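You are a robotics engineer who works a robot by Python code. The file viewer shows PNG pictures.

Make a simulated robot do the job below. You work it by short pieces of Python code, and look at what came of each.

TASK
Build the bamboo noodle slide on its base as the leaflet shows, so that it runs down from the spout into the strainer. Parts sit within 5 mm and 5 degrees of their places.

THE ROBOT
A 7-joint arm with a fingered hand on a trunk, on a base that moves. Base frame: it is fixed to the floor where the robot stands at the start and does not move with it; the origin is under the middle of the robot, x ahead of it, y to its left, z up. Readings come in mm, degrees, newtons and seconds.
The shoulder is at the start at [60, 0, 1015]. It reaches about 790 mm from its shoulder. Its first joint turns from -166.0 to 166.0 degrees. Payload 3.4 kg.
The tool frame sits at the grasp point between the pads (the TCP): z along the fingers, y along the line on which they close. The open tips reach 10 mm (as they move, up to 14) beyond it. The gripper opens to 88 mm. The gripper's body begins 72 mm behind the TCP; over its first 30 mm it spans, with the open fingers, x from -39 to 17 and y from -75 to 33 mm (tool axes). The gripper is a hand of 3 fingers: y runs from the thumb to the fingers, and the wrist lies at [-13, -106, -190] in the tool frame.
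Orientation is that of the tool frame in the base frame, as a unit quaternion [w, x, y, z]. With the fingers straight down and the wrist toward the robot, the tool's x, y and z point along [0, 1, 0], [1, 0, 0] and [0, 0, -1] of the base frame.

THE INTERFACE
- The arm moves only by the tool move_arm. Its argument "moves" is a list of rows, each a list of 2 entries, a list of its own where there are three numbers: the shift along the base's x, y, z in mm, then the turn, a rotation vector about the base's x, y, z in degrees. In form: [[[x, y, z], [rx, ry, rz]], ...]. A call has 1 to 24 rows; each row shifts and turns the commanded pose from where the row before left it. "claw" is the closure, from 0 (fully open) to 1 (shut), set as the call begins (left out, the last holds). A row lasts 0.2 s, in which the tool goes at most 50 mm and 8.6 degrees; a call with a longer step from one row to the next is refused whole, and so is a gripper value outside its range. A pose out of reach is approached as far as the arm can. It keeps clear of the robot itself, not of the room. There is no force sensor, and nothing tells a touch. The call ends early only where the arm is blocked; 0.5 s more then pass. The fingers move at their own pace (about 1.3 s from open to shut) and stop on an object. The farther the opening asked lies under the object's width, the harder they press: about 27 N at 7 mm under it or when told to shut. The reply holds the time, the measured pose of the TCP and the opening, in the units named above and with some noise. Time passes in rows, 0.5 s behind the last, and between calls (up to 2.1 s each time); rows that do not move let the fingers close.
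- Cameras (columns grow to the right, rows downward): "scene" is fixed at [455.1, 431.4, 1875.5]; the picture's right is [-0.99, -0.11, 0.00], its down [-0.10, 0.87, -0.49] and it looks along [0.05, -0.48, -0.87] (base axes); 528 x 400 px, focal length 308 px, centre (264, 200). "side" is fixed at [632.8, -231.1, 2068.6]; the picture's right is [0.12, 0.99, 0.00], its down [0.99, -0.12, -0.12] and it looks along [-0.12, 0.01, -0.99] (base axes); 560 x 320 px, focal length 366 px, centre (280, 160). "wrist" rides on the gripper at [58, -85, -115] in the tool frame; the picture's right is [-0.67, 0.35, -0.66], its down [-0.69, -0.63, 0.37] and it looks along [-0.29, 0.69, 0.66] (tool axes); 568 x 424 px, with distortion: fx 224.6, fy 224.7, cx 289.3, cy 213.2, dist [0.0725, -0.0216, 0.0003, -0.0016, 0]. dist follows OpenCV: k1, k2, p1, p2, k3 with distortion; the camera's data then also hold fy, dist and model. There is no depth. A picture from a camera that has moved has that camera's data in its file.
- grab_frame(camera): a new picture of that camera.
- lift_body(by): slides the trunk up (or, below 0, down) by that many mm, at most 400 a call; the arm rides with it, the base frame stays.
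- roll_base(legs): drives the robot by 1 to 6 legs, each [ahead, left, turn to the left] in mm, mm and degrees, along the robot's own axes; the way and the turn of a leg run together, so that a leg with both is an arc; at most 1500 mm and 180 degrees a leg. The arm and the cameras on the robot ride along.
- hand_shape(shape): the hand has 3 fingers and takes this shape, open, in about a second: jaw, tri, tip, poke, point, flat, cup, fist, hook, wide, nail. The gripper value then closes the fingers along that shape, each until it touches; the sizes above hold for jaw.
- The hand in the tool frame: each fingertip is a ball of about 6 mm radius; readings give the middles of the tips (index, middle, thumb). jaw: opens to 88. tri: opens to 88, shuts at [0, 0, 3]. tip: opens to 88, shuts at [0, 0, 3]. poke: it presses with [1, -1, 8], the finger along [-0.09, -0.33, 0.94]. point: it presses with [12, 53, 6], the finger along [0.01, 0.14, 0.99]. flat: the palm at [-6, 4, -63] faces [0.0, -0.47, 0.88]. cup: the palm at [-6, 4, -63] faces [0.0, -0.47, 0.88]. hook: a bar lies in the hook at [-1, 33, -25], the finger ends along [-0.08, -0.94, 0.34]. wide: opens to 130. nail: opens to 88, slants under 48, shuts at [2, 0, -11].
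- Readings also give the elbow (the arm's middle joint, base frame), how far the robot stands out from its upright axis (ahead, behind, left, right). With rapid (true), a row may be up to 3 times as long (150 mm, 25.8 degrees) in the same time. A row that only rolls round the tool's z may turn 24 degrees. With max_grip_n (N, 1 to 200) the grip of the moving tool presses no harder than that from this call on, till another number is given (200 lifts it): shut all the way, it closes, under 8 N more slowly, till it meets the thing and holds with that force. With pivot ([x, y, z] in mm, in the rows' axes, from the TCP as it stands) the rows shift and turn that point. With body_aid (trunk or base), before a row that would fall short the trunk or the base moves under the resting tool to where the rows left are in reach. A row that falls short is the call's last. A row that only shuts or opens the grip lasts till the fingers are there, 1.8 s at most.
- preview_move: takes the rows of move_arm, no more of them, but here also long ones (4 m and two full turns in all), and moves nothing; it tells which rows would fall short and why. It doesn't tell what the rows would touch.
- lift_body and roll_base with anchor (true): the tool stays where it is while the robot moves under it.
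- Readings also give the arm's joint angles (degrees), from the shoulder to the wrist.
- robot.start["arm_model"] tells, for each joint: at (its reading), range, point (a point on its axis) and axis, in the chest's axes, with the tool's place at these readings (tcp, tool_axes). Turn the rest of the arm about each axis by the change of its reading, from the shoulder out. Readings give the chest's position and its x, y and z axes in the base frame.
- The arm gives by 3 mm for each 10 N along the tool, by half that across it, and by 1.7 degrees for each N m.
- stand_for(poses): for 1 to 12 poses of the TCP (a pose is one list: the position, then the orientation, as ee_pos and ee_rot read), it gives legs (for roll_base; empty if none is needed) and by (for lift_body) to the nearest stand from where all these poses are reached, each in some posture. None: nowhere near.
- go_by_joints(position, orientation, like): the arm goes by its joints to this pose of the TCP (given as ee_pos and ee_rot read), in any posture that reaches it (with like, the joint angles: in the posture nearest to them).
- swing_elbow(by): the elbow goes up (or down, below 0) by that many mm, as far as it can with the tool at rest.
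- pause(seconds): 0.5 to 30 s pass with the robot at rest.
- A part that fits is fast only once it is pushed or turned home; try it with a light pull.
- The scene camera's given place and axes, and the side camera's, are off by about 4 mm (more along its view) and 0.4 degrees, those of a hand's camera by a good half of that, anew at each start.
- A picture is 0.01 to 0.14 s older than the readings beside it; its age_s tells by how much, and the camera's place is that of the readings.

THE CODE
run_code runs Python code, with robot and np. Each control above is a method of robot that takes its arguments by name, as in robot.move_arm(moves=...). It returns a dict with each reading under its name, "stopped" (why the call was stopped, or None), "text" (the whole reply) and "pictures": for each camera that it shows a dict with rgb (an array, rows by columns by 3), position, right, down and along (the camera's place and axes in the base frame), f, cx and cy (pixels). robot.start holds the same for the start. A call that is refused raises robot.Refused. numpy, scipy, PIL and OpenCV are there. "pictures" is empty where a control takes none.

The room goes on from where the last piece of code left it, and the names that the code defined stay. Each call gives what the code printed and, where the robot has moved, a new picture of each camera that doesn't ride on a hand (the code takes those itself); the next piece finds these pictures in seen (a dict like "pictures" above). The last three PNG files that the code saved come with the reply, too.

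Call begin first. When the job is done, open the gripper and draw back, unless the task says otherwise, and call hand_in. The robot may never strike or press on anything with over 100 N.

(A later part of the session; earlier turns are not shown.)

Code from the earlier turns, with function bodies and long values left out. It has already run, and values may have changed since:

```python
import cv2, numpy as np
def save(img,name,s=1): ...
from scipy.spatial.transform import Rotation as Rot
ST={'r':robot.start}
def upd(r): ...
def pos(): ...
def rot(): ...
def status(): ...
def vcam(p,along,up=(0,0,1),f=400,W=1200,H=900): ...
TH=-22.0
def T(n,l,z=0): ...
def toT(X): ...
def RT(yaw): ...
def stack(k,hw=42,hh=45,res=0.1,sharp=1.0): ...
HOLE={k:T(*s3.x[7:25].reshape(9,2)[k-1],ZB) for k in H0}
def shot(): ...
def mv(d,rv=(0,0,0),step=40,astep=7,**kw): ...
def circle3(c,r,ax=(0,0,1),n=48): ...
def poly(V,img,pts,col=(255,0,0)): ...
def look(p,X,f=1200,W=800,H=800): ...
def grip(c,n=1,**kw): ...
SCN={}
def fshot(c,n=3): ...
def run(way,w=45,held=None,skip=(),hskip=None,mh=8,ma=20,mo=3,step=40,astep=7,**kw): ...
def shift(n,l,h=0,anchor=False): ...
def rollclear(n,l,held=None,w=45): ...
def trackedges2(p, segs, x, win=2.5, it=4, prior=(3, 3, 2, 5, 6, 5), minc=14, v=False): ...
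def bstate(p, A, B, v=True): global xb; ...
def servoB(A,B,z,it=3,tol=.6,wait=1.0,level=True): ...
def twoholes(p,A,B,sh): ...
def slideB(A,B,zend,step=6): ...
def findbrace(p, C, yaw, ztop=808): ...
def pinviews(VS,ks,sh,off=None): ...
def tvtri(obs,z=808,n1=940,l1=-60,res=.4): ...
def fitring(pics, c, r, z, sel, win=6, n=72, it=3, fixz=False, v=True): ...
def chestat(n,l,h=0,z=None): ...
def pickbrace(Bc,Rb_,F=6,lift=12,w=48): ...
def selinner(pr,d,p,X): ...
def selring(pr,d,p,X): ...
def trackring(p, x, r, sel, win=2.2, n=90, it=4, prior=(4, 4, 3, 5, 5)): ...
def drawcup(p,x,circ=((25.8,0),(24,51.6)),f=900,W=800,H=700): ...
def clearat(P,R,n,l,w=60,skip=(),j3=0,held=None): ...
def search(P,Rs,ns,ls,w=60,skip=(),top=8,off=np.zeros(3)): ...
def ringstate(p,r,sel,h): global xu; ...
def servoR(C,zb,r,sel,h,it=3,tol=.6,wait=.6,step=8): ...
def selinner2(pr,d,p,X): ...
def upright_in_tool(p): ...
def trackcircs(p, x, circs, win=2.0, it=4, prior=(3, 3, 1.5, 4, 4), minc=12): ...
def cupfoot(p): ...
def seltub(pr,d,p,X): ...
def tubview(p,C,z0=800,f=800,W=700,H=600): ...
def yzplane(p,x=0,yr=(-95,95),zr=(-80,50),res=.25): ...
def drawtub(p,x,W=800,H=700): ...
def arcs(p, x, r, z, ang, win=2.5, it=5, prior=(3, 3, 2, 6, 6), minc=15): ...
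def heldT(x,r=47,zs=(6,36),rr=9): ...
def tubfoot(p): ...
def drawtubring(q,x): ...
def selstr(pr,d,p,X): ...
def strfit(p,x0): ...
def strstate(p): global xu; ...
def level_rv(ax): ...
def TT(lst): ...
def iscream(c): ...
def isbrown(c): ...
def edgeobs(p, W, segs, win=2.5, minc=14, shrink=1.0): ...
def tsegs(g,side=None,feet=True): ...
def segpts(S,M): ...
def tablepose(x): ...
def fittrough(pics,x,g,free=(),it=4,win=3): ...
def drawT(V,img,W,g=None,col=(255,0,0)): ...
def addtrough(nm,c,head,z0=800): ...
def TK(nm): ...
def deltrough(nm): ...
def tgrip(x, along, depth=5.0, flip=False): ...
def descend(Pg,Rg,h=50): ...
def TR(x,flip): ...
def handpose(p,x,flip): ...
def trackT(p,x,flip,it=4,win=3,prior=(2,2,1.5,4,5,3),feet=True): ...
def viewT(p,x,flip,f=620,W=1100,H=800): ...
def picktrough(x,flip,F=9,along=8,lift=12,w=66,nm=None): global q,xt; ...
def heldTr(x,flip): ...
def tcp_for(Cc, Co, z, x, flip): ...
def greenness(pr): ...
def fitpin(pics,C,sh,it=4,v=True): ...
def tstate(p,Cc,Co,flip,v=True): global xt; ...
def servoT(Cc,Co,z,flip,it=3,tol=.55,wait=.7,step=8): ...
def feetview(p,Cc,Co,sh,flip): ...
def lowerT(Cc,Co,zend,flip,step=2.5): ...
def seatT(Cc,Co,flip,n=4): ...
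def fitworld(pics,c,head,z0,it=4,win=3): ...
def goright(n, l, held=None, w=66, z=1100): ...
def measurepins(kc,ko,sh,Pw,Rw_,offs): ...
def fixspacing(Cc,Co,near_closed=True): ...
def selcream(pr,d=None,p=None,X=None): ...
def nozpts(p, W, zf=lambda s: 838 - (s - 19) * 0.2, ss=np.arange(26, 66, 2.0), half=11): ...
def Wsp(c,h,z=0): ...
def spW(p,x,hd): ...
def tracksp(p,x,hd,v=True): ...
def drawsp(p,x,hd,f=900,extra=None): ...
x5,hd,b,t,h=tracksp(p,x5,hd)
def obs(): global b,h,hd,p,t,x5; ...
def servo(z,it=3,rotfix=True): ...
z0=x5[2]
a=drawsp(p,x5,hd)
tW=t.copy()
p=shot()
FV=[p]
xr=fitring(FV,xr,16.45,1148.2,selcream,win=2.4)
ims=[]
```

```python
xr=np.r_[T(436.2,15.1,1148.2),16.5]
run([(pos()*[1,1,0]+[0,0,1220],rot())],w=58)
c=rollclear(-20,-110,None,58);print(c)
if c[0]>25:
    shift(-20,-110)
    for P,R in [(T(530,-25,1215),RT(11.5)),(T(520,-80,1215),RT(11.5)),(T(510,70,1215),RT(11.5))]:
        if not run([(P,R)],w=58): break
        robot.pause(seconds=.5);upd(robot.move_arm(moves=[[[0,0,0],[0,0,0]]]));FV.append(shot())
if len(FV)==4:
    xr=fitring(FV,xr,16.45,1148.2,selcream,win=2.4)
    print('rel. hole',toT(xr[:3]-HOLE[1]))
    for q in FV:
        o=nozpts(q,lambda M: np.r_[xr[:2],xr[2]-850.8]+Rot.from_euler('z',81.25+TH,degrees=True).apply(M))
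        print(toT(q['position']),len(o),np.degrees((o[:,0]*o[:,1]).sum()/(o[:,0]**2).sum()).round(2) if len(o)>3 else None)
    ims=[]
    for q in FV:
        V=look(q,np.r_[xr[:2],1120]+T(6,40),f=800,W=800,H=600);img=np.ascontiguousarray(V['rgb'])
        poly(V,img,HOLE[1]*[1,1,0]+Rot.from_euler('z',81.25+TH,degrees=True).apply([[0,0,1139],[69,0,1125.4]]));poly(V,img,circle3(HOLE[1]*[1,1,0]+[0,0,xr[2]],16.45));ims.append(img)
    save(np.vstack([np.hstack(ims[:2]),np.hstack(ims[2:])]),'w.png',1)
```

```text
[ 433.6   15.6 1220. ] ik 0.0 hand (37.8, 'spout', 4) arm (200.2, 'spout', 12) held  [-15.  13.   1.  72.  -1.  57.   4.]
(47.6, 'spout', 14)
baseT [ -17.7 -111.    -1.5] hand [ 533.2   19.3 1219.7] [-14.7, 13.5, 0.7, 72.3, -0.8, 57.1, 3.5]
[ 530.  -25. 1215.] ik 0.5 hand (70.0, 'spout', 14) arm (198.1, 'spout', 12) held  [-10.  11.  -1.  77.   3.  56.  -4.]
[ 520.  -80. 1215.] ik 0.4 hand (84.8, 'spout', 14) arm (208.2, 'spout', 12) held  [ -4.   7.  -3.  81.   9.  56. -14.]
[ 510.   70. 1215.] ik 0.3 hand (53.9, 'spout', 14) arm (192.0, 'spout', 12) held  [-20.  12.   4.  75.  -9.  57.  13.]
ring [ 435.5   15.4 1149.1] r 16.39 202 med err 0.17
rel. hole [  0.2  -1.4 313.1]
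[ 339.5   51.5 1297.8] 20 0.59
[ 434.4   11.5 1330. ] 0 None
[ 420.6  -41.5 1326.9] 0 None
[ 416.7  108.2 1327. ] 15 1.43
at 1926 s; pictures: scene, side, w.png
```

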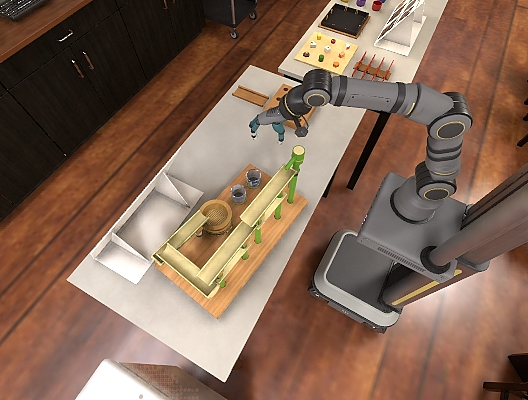

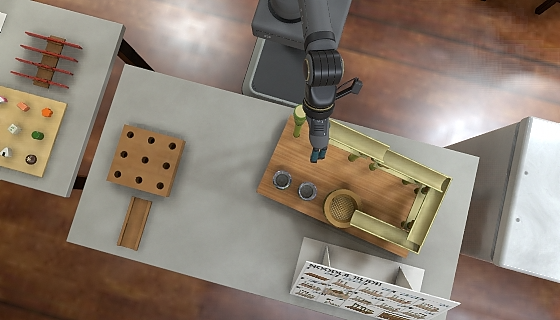

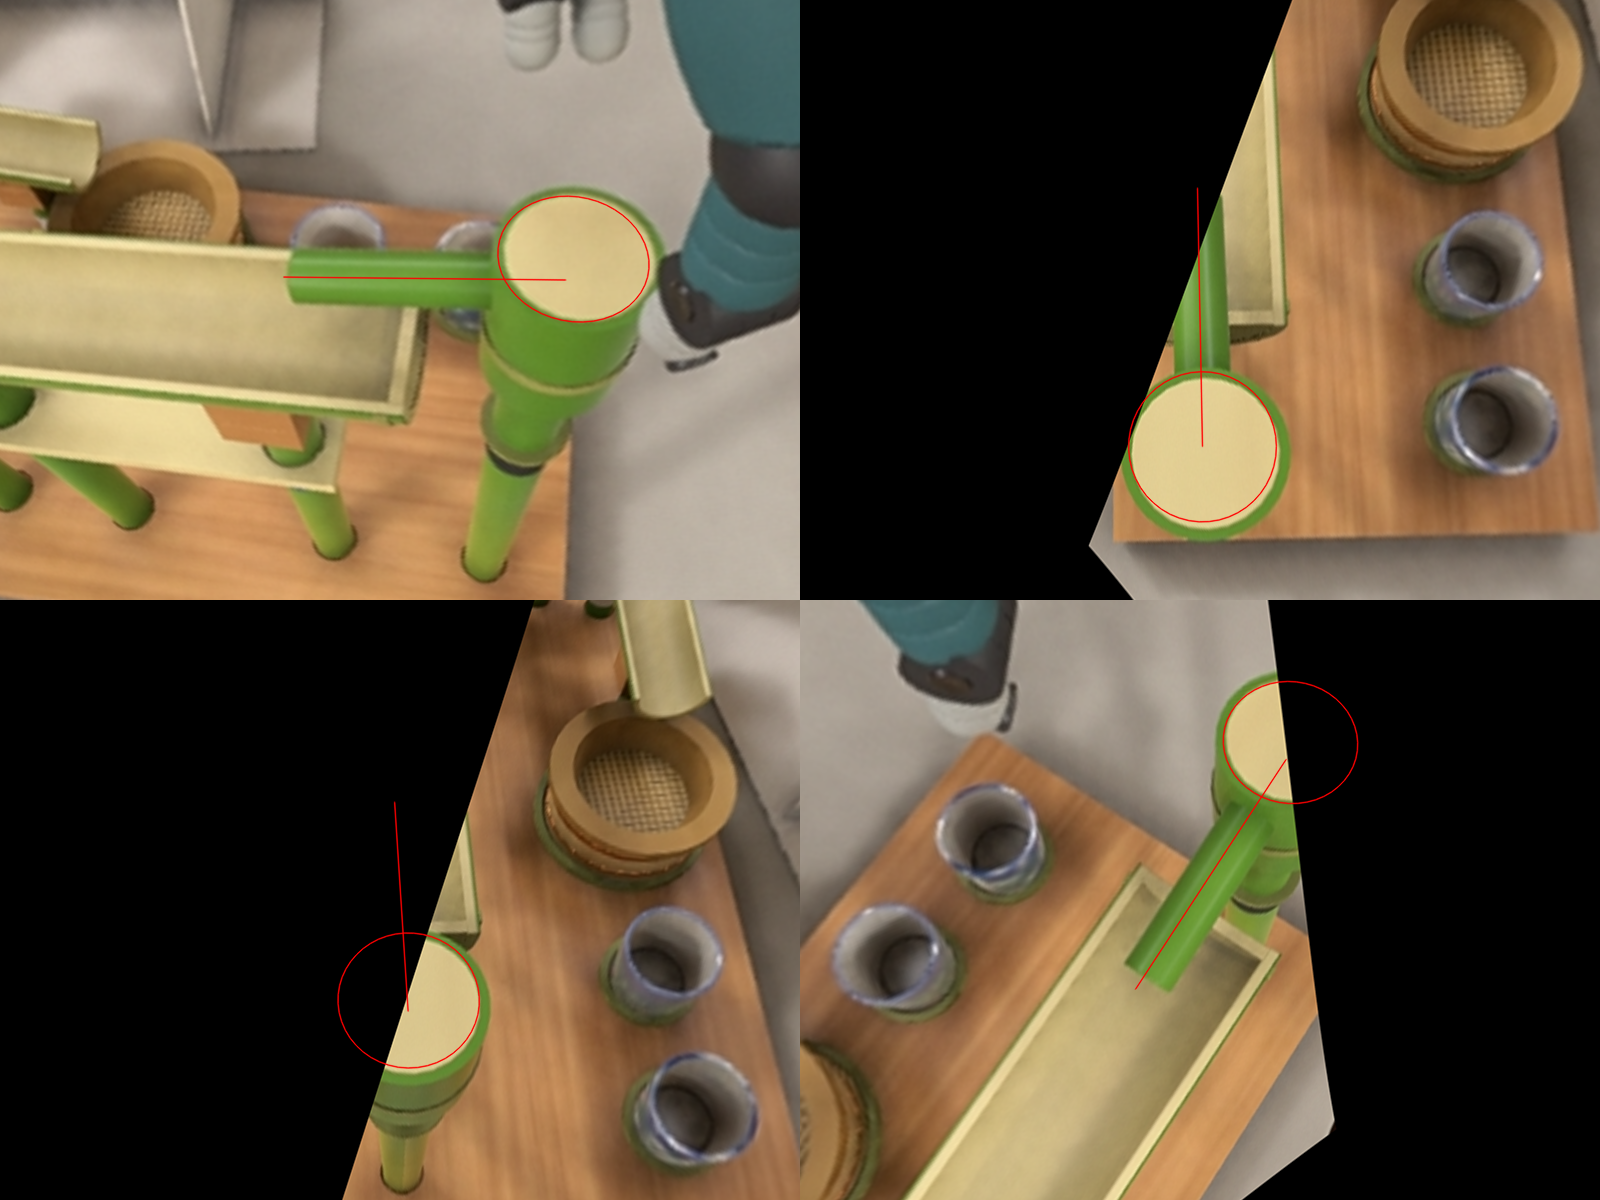

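```python
run([(pos()*[1,1,0]+[0,0,1250],rot())],w=58)
c=rollclear(-230,230,None,58);print(c)
if c[0]>25:
    shift(-200,-50);shift(-230,230)
robot.pause(seconds=.5);upd(robot.move_arm(moves=[[[0,0,0],[0,0,0]]]));q=shot();print(toT(q['position']))
V=vcam(q,T(590,290,930)-q['position'],up=(0,0,1),f=750,W=1400,H=1000)
save(V['rgb'],'w.png',1)
save(stack('fin'),'fin.png',1);save(stack('top'),'top.png',1)
```

```text
[ 511.9   71.2 1250. ] ik 0.0 hand (80.1, 'spout', 14) arm (209.2, 'spout', 12) held  [-20.  15.   4.  65.  -8.  64.  12.]
(98.7, 'spout', 14)
baseT [-202.1  -47.3   -1.5] hand [ 331.2  134.3 1251.1] [-20.1, 15.1, 4.6, 63.8, -8.2, 64.8, 11.8]
baseT [-227.3  231.1   -1.9] hand [ 301.1  417.4 1251.6] [-20.1, 15.1, 4.6, 63.8, -8.2, 64.8, 11.9]
[ 205.5  454.6 1365.8]
at 1932 s; pictures: scene, side, w.png, fin.png, top.png
```

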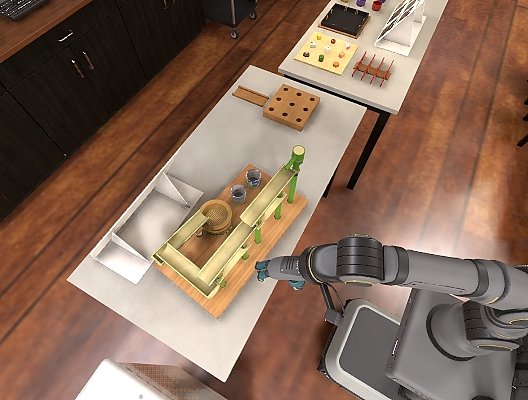

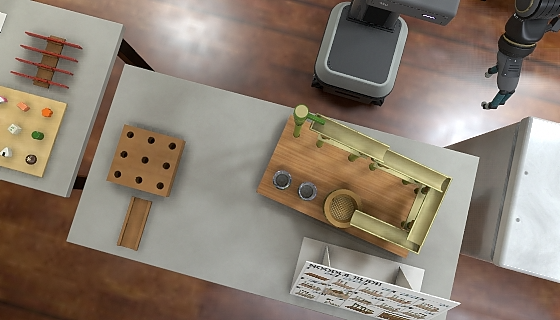

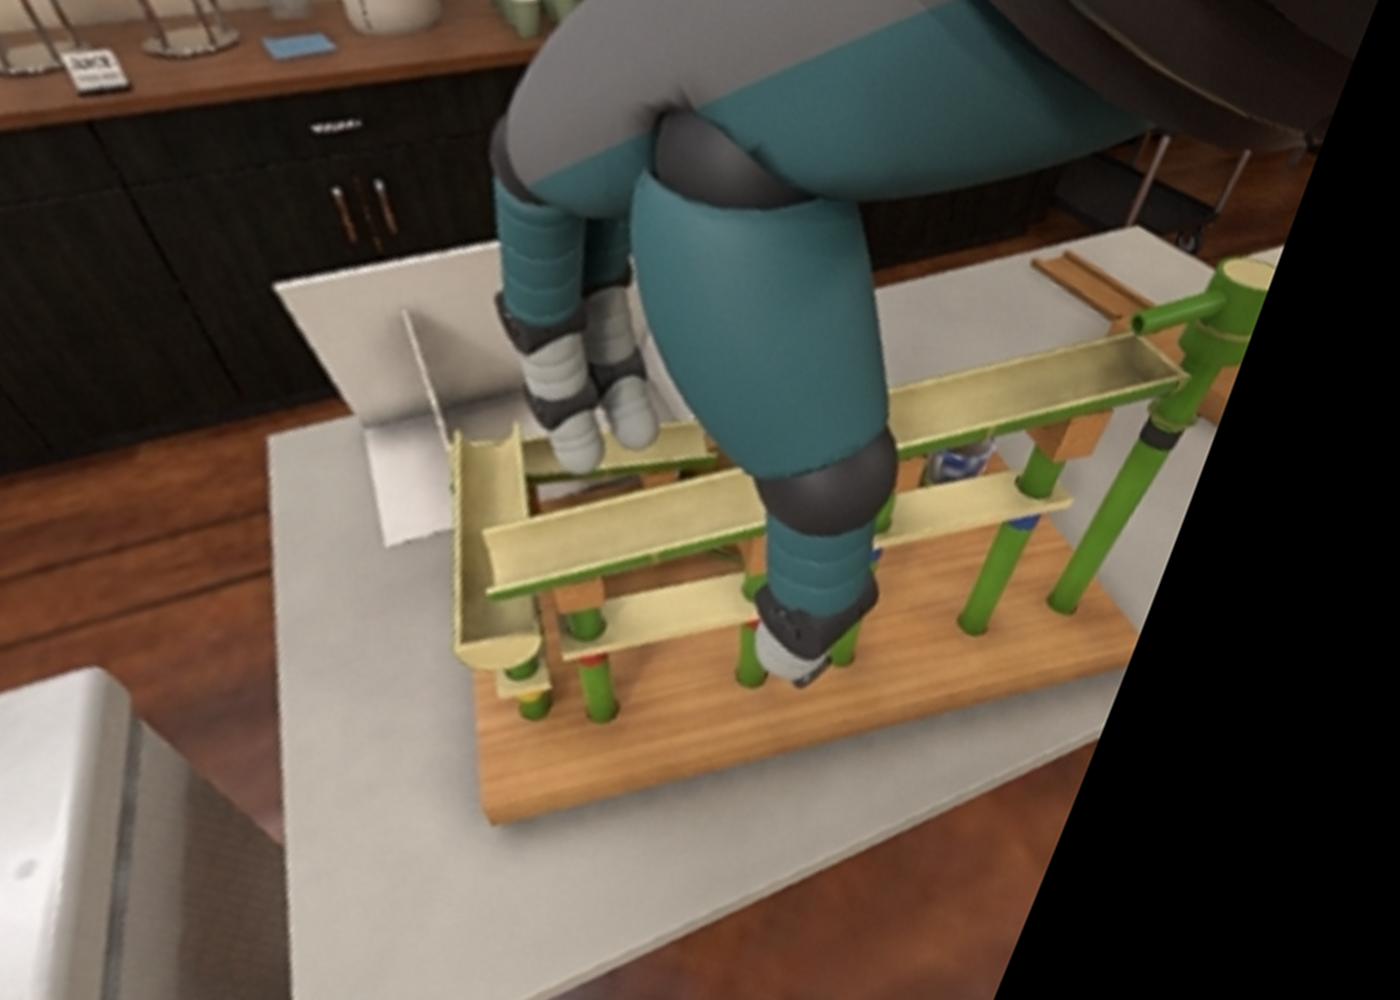

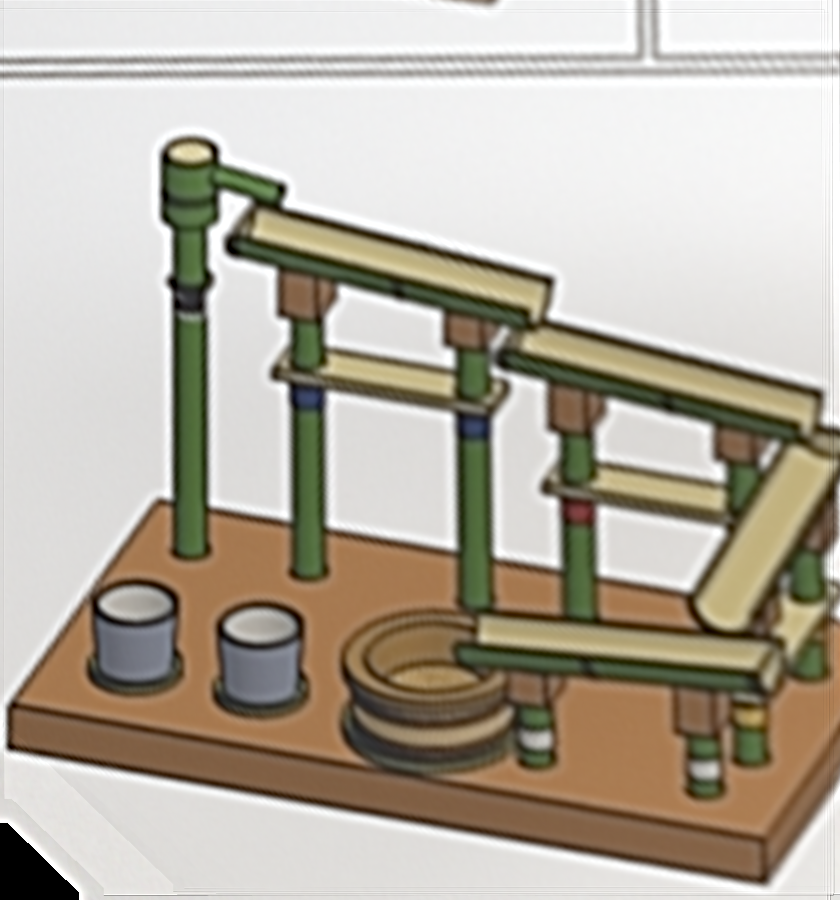

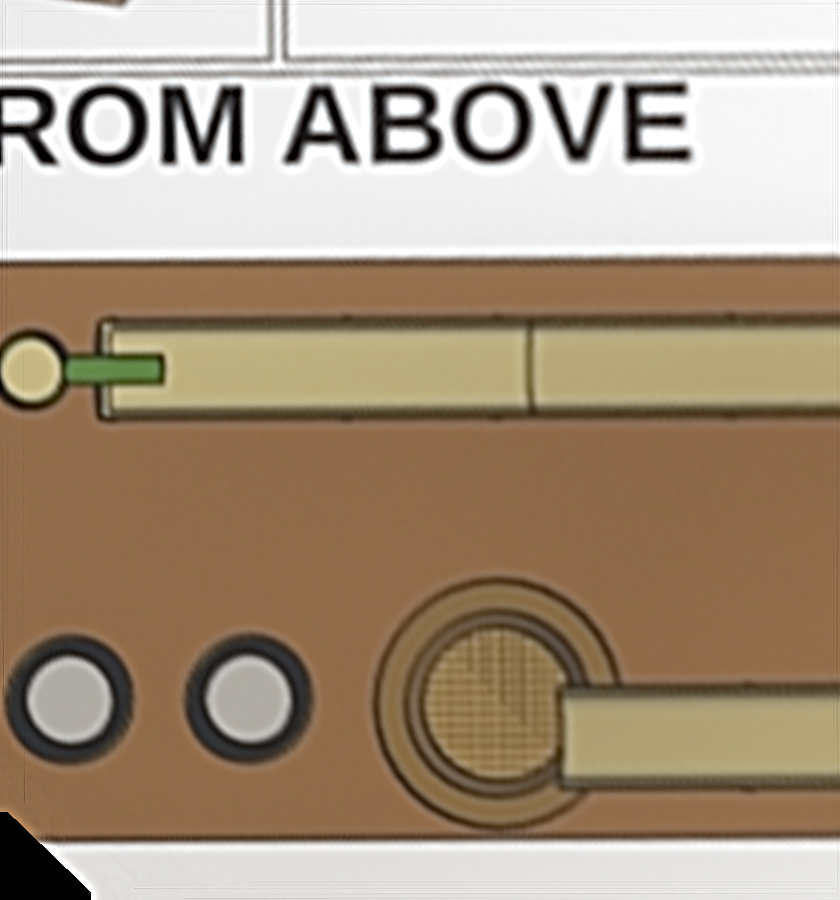

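```python
grip(0,n=4,max_grip_n=200);upd(robot.pause(seconds=8));print(status())
import cv2
s1=fshot('side');s0=robot.start['pictures']['side'];c1=fshot('scene');c0=robot.start['pictures']['scene']
up=lambda a,s:cv2.resize(a,None,fx=s,fy=s,interpolation=cv2.INTER_CUBIC)
save(np.vstack([up(s0['rgb'],2.5),up(s1['rgb'],2.5)]),'cmp.png',1)
save(np.hstack([up(s1['rgb'][85:275,245:465],4),cv2.resize(c1['rgb'][135:325,130:330],(800,760),interpolation=cv2.INTER_CUBIC)]),'zoom.png',1)
```

```text
t 1945.5 pos [436.1, 274.6, 1252.4] rot [-0.001, 0.767, 0.642, 0.001] w 81.2 j [-20.1, 15.1, 4.6, 63.8, -8.2, 64.7, 11.8] elbow [32.0, 278.7, 1348.7] base [-124.2, 299.2, -23.9] trunk [-580.0, 10.0]
None
at 1946 s; pictures: scene, side, cmp.png, zoom.png
```

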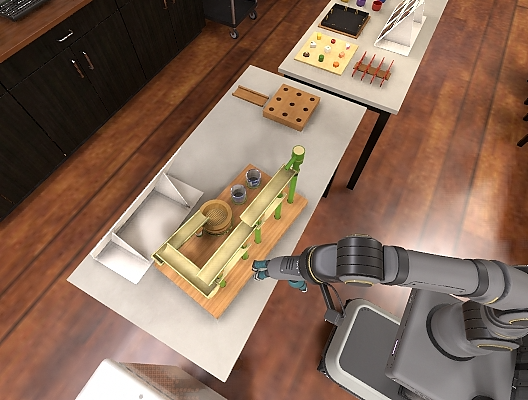

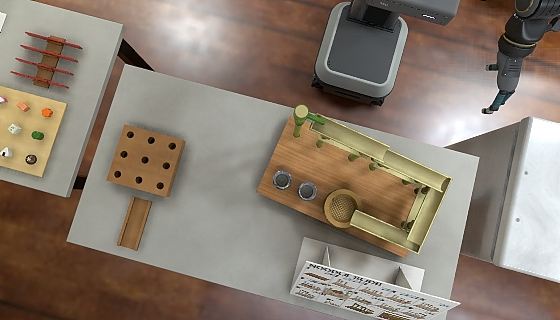

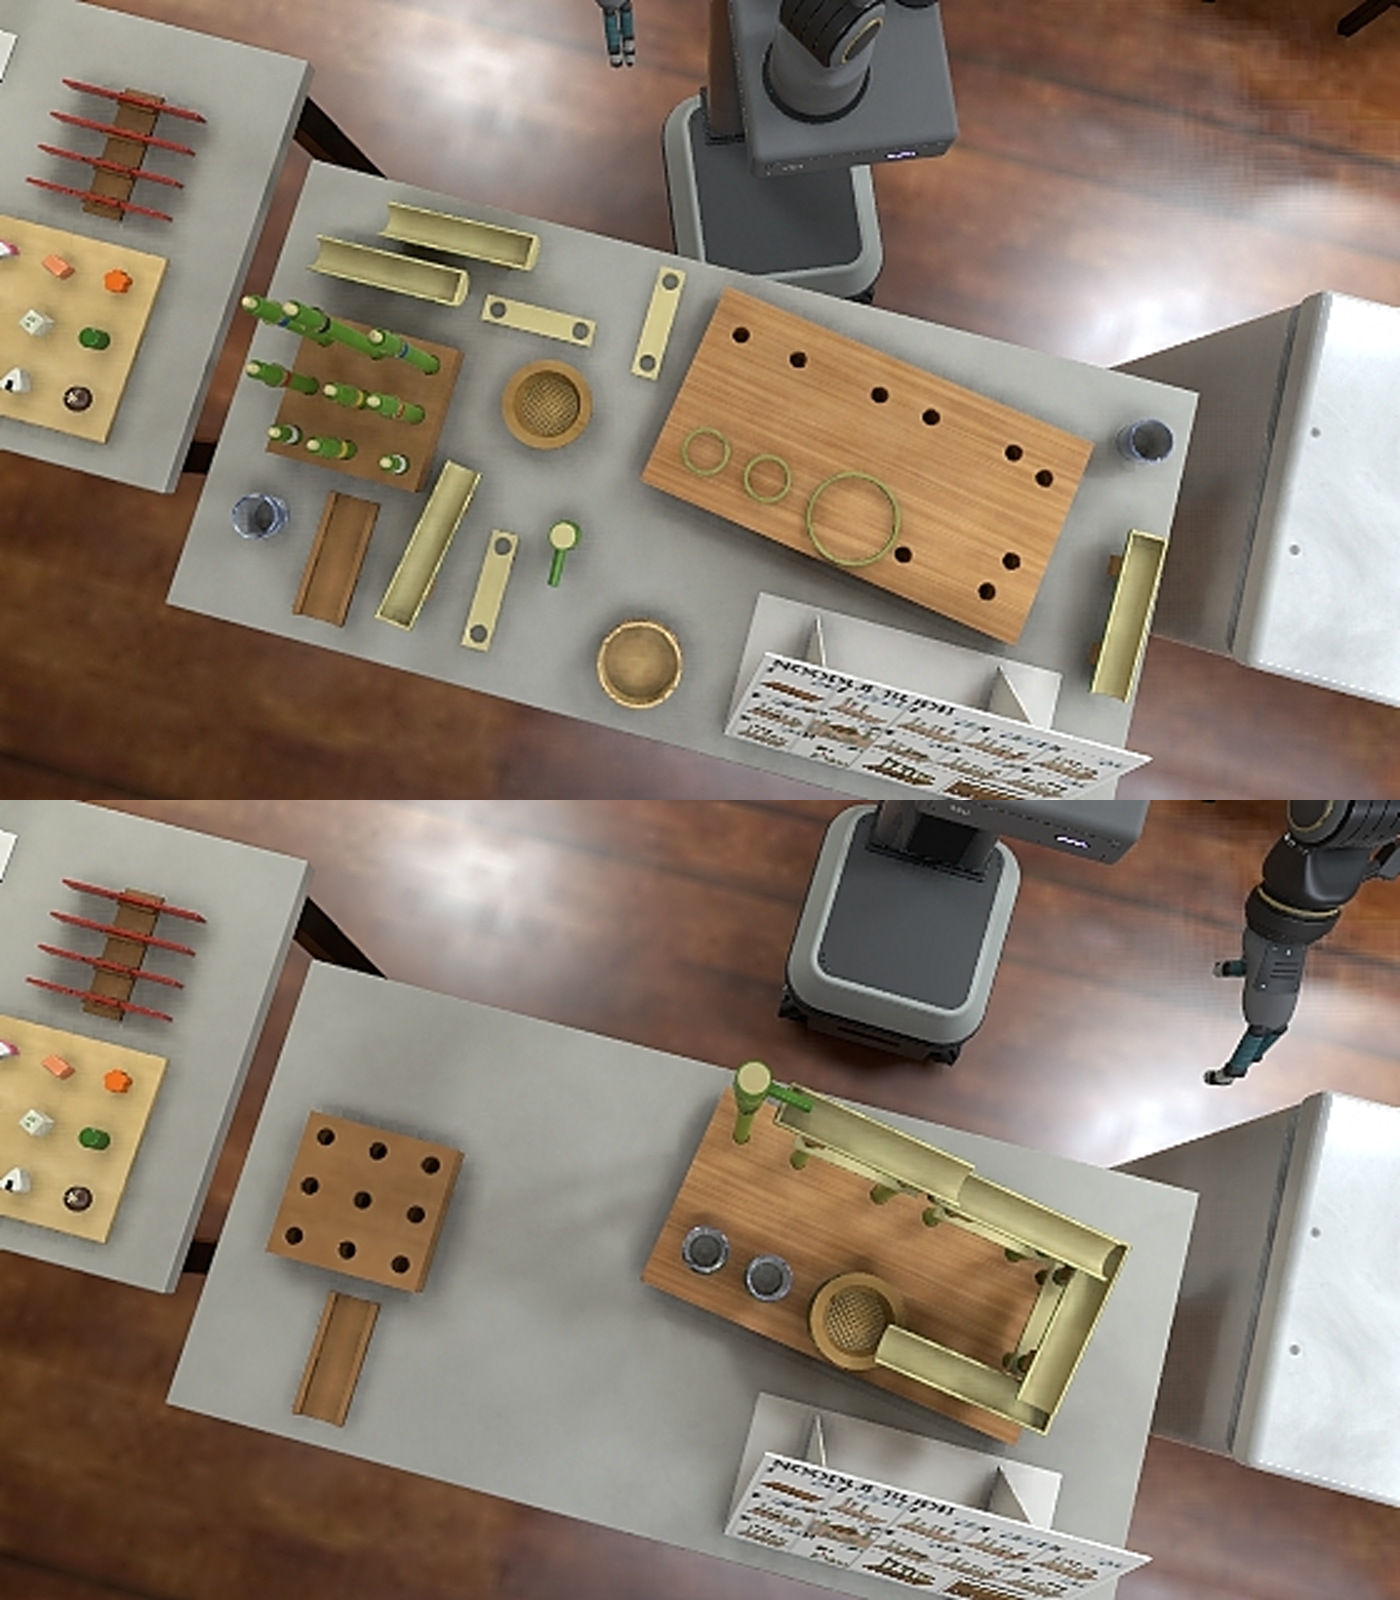

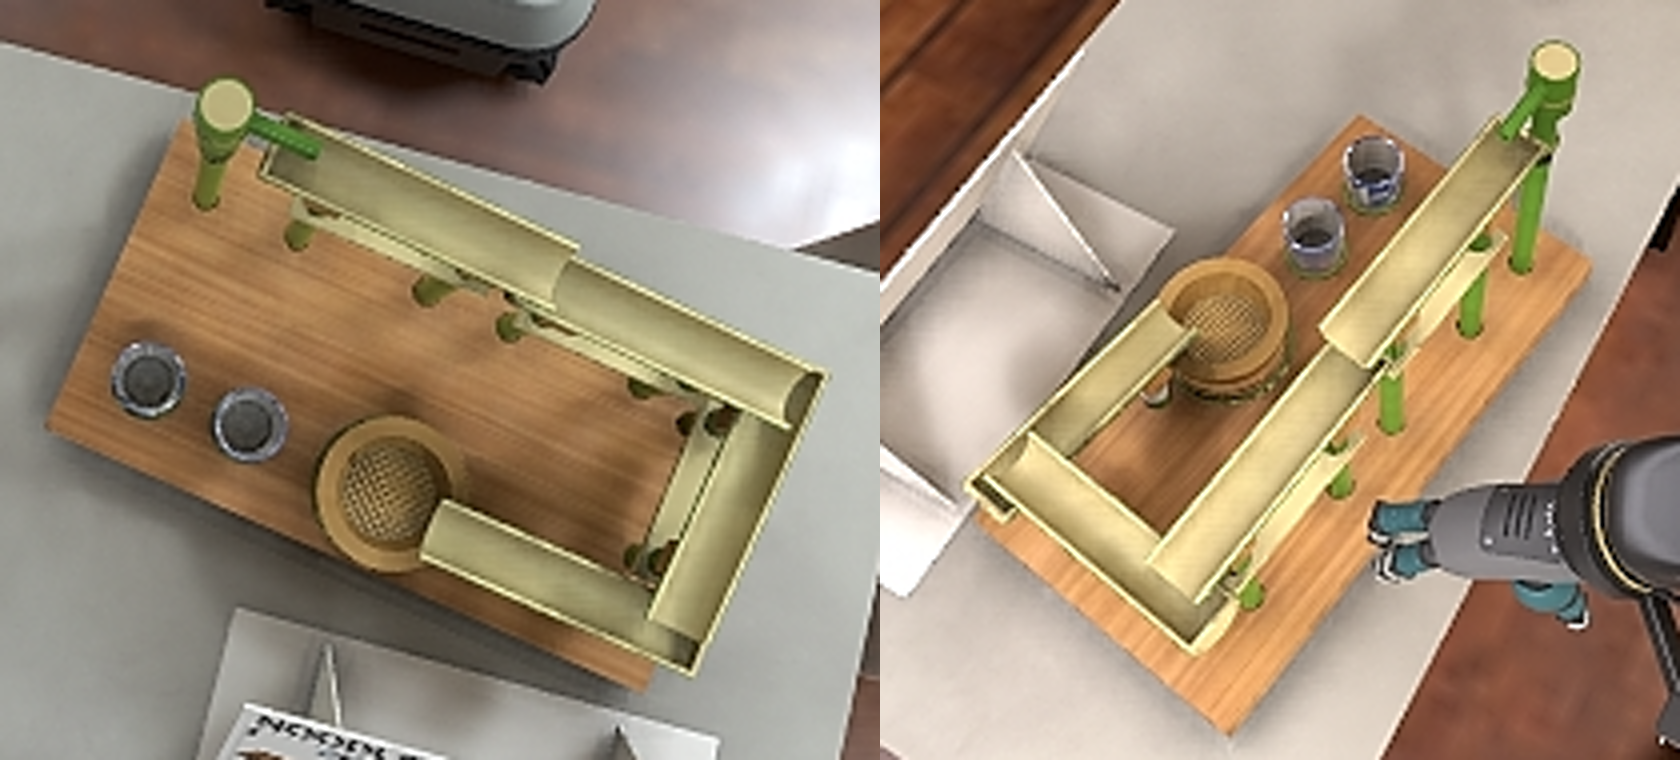

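Request:
hand_in()

```text
Handed in.
```

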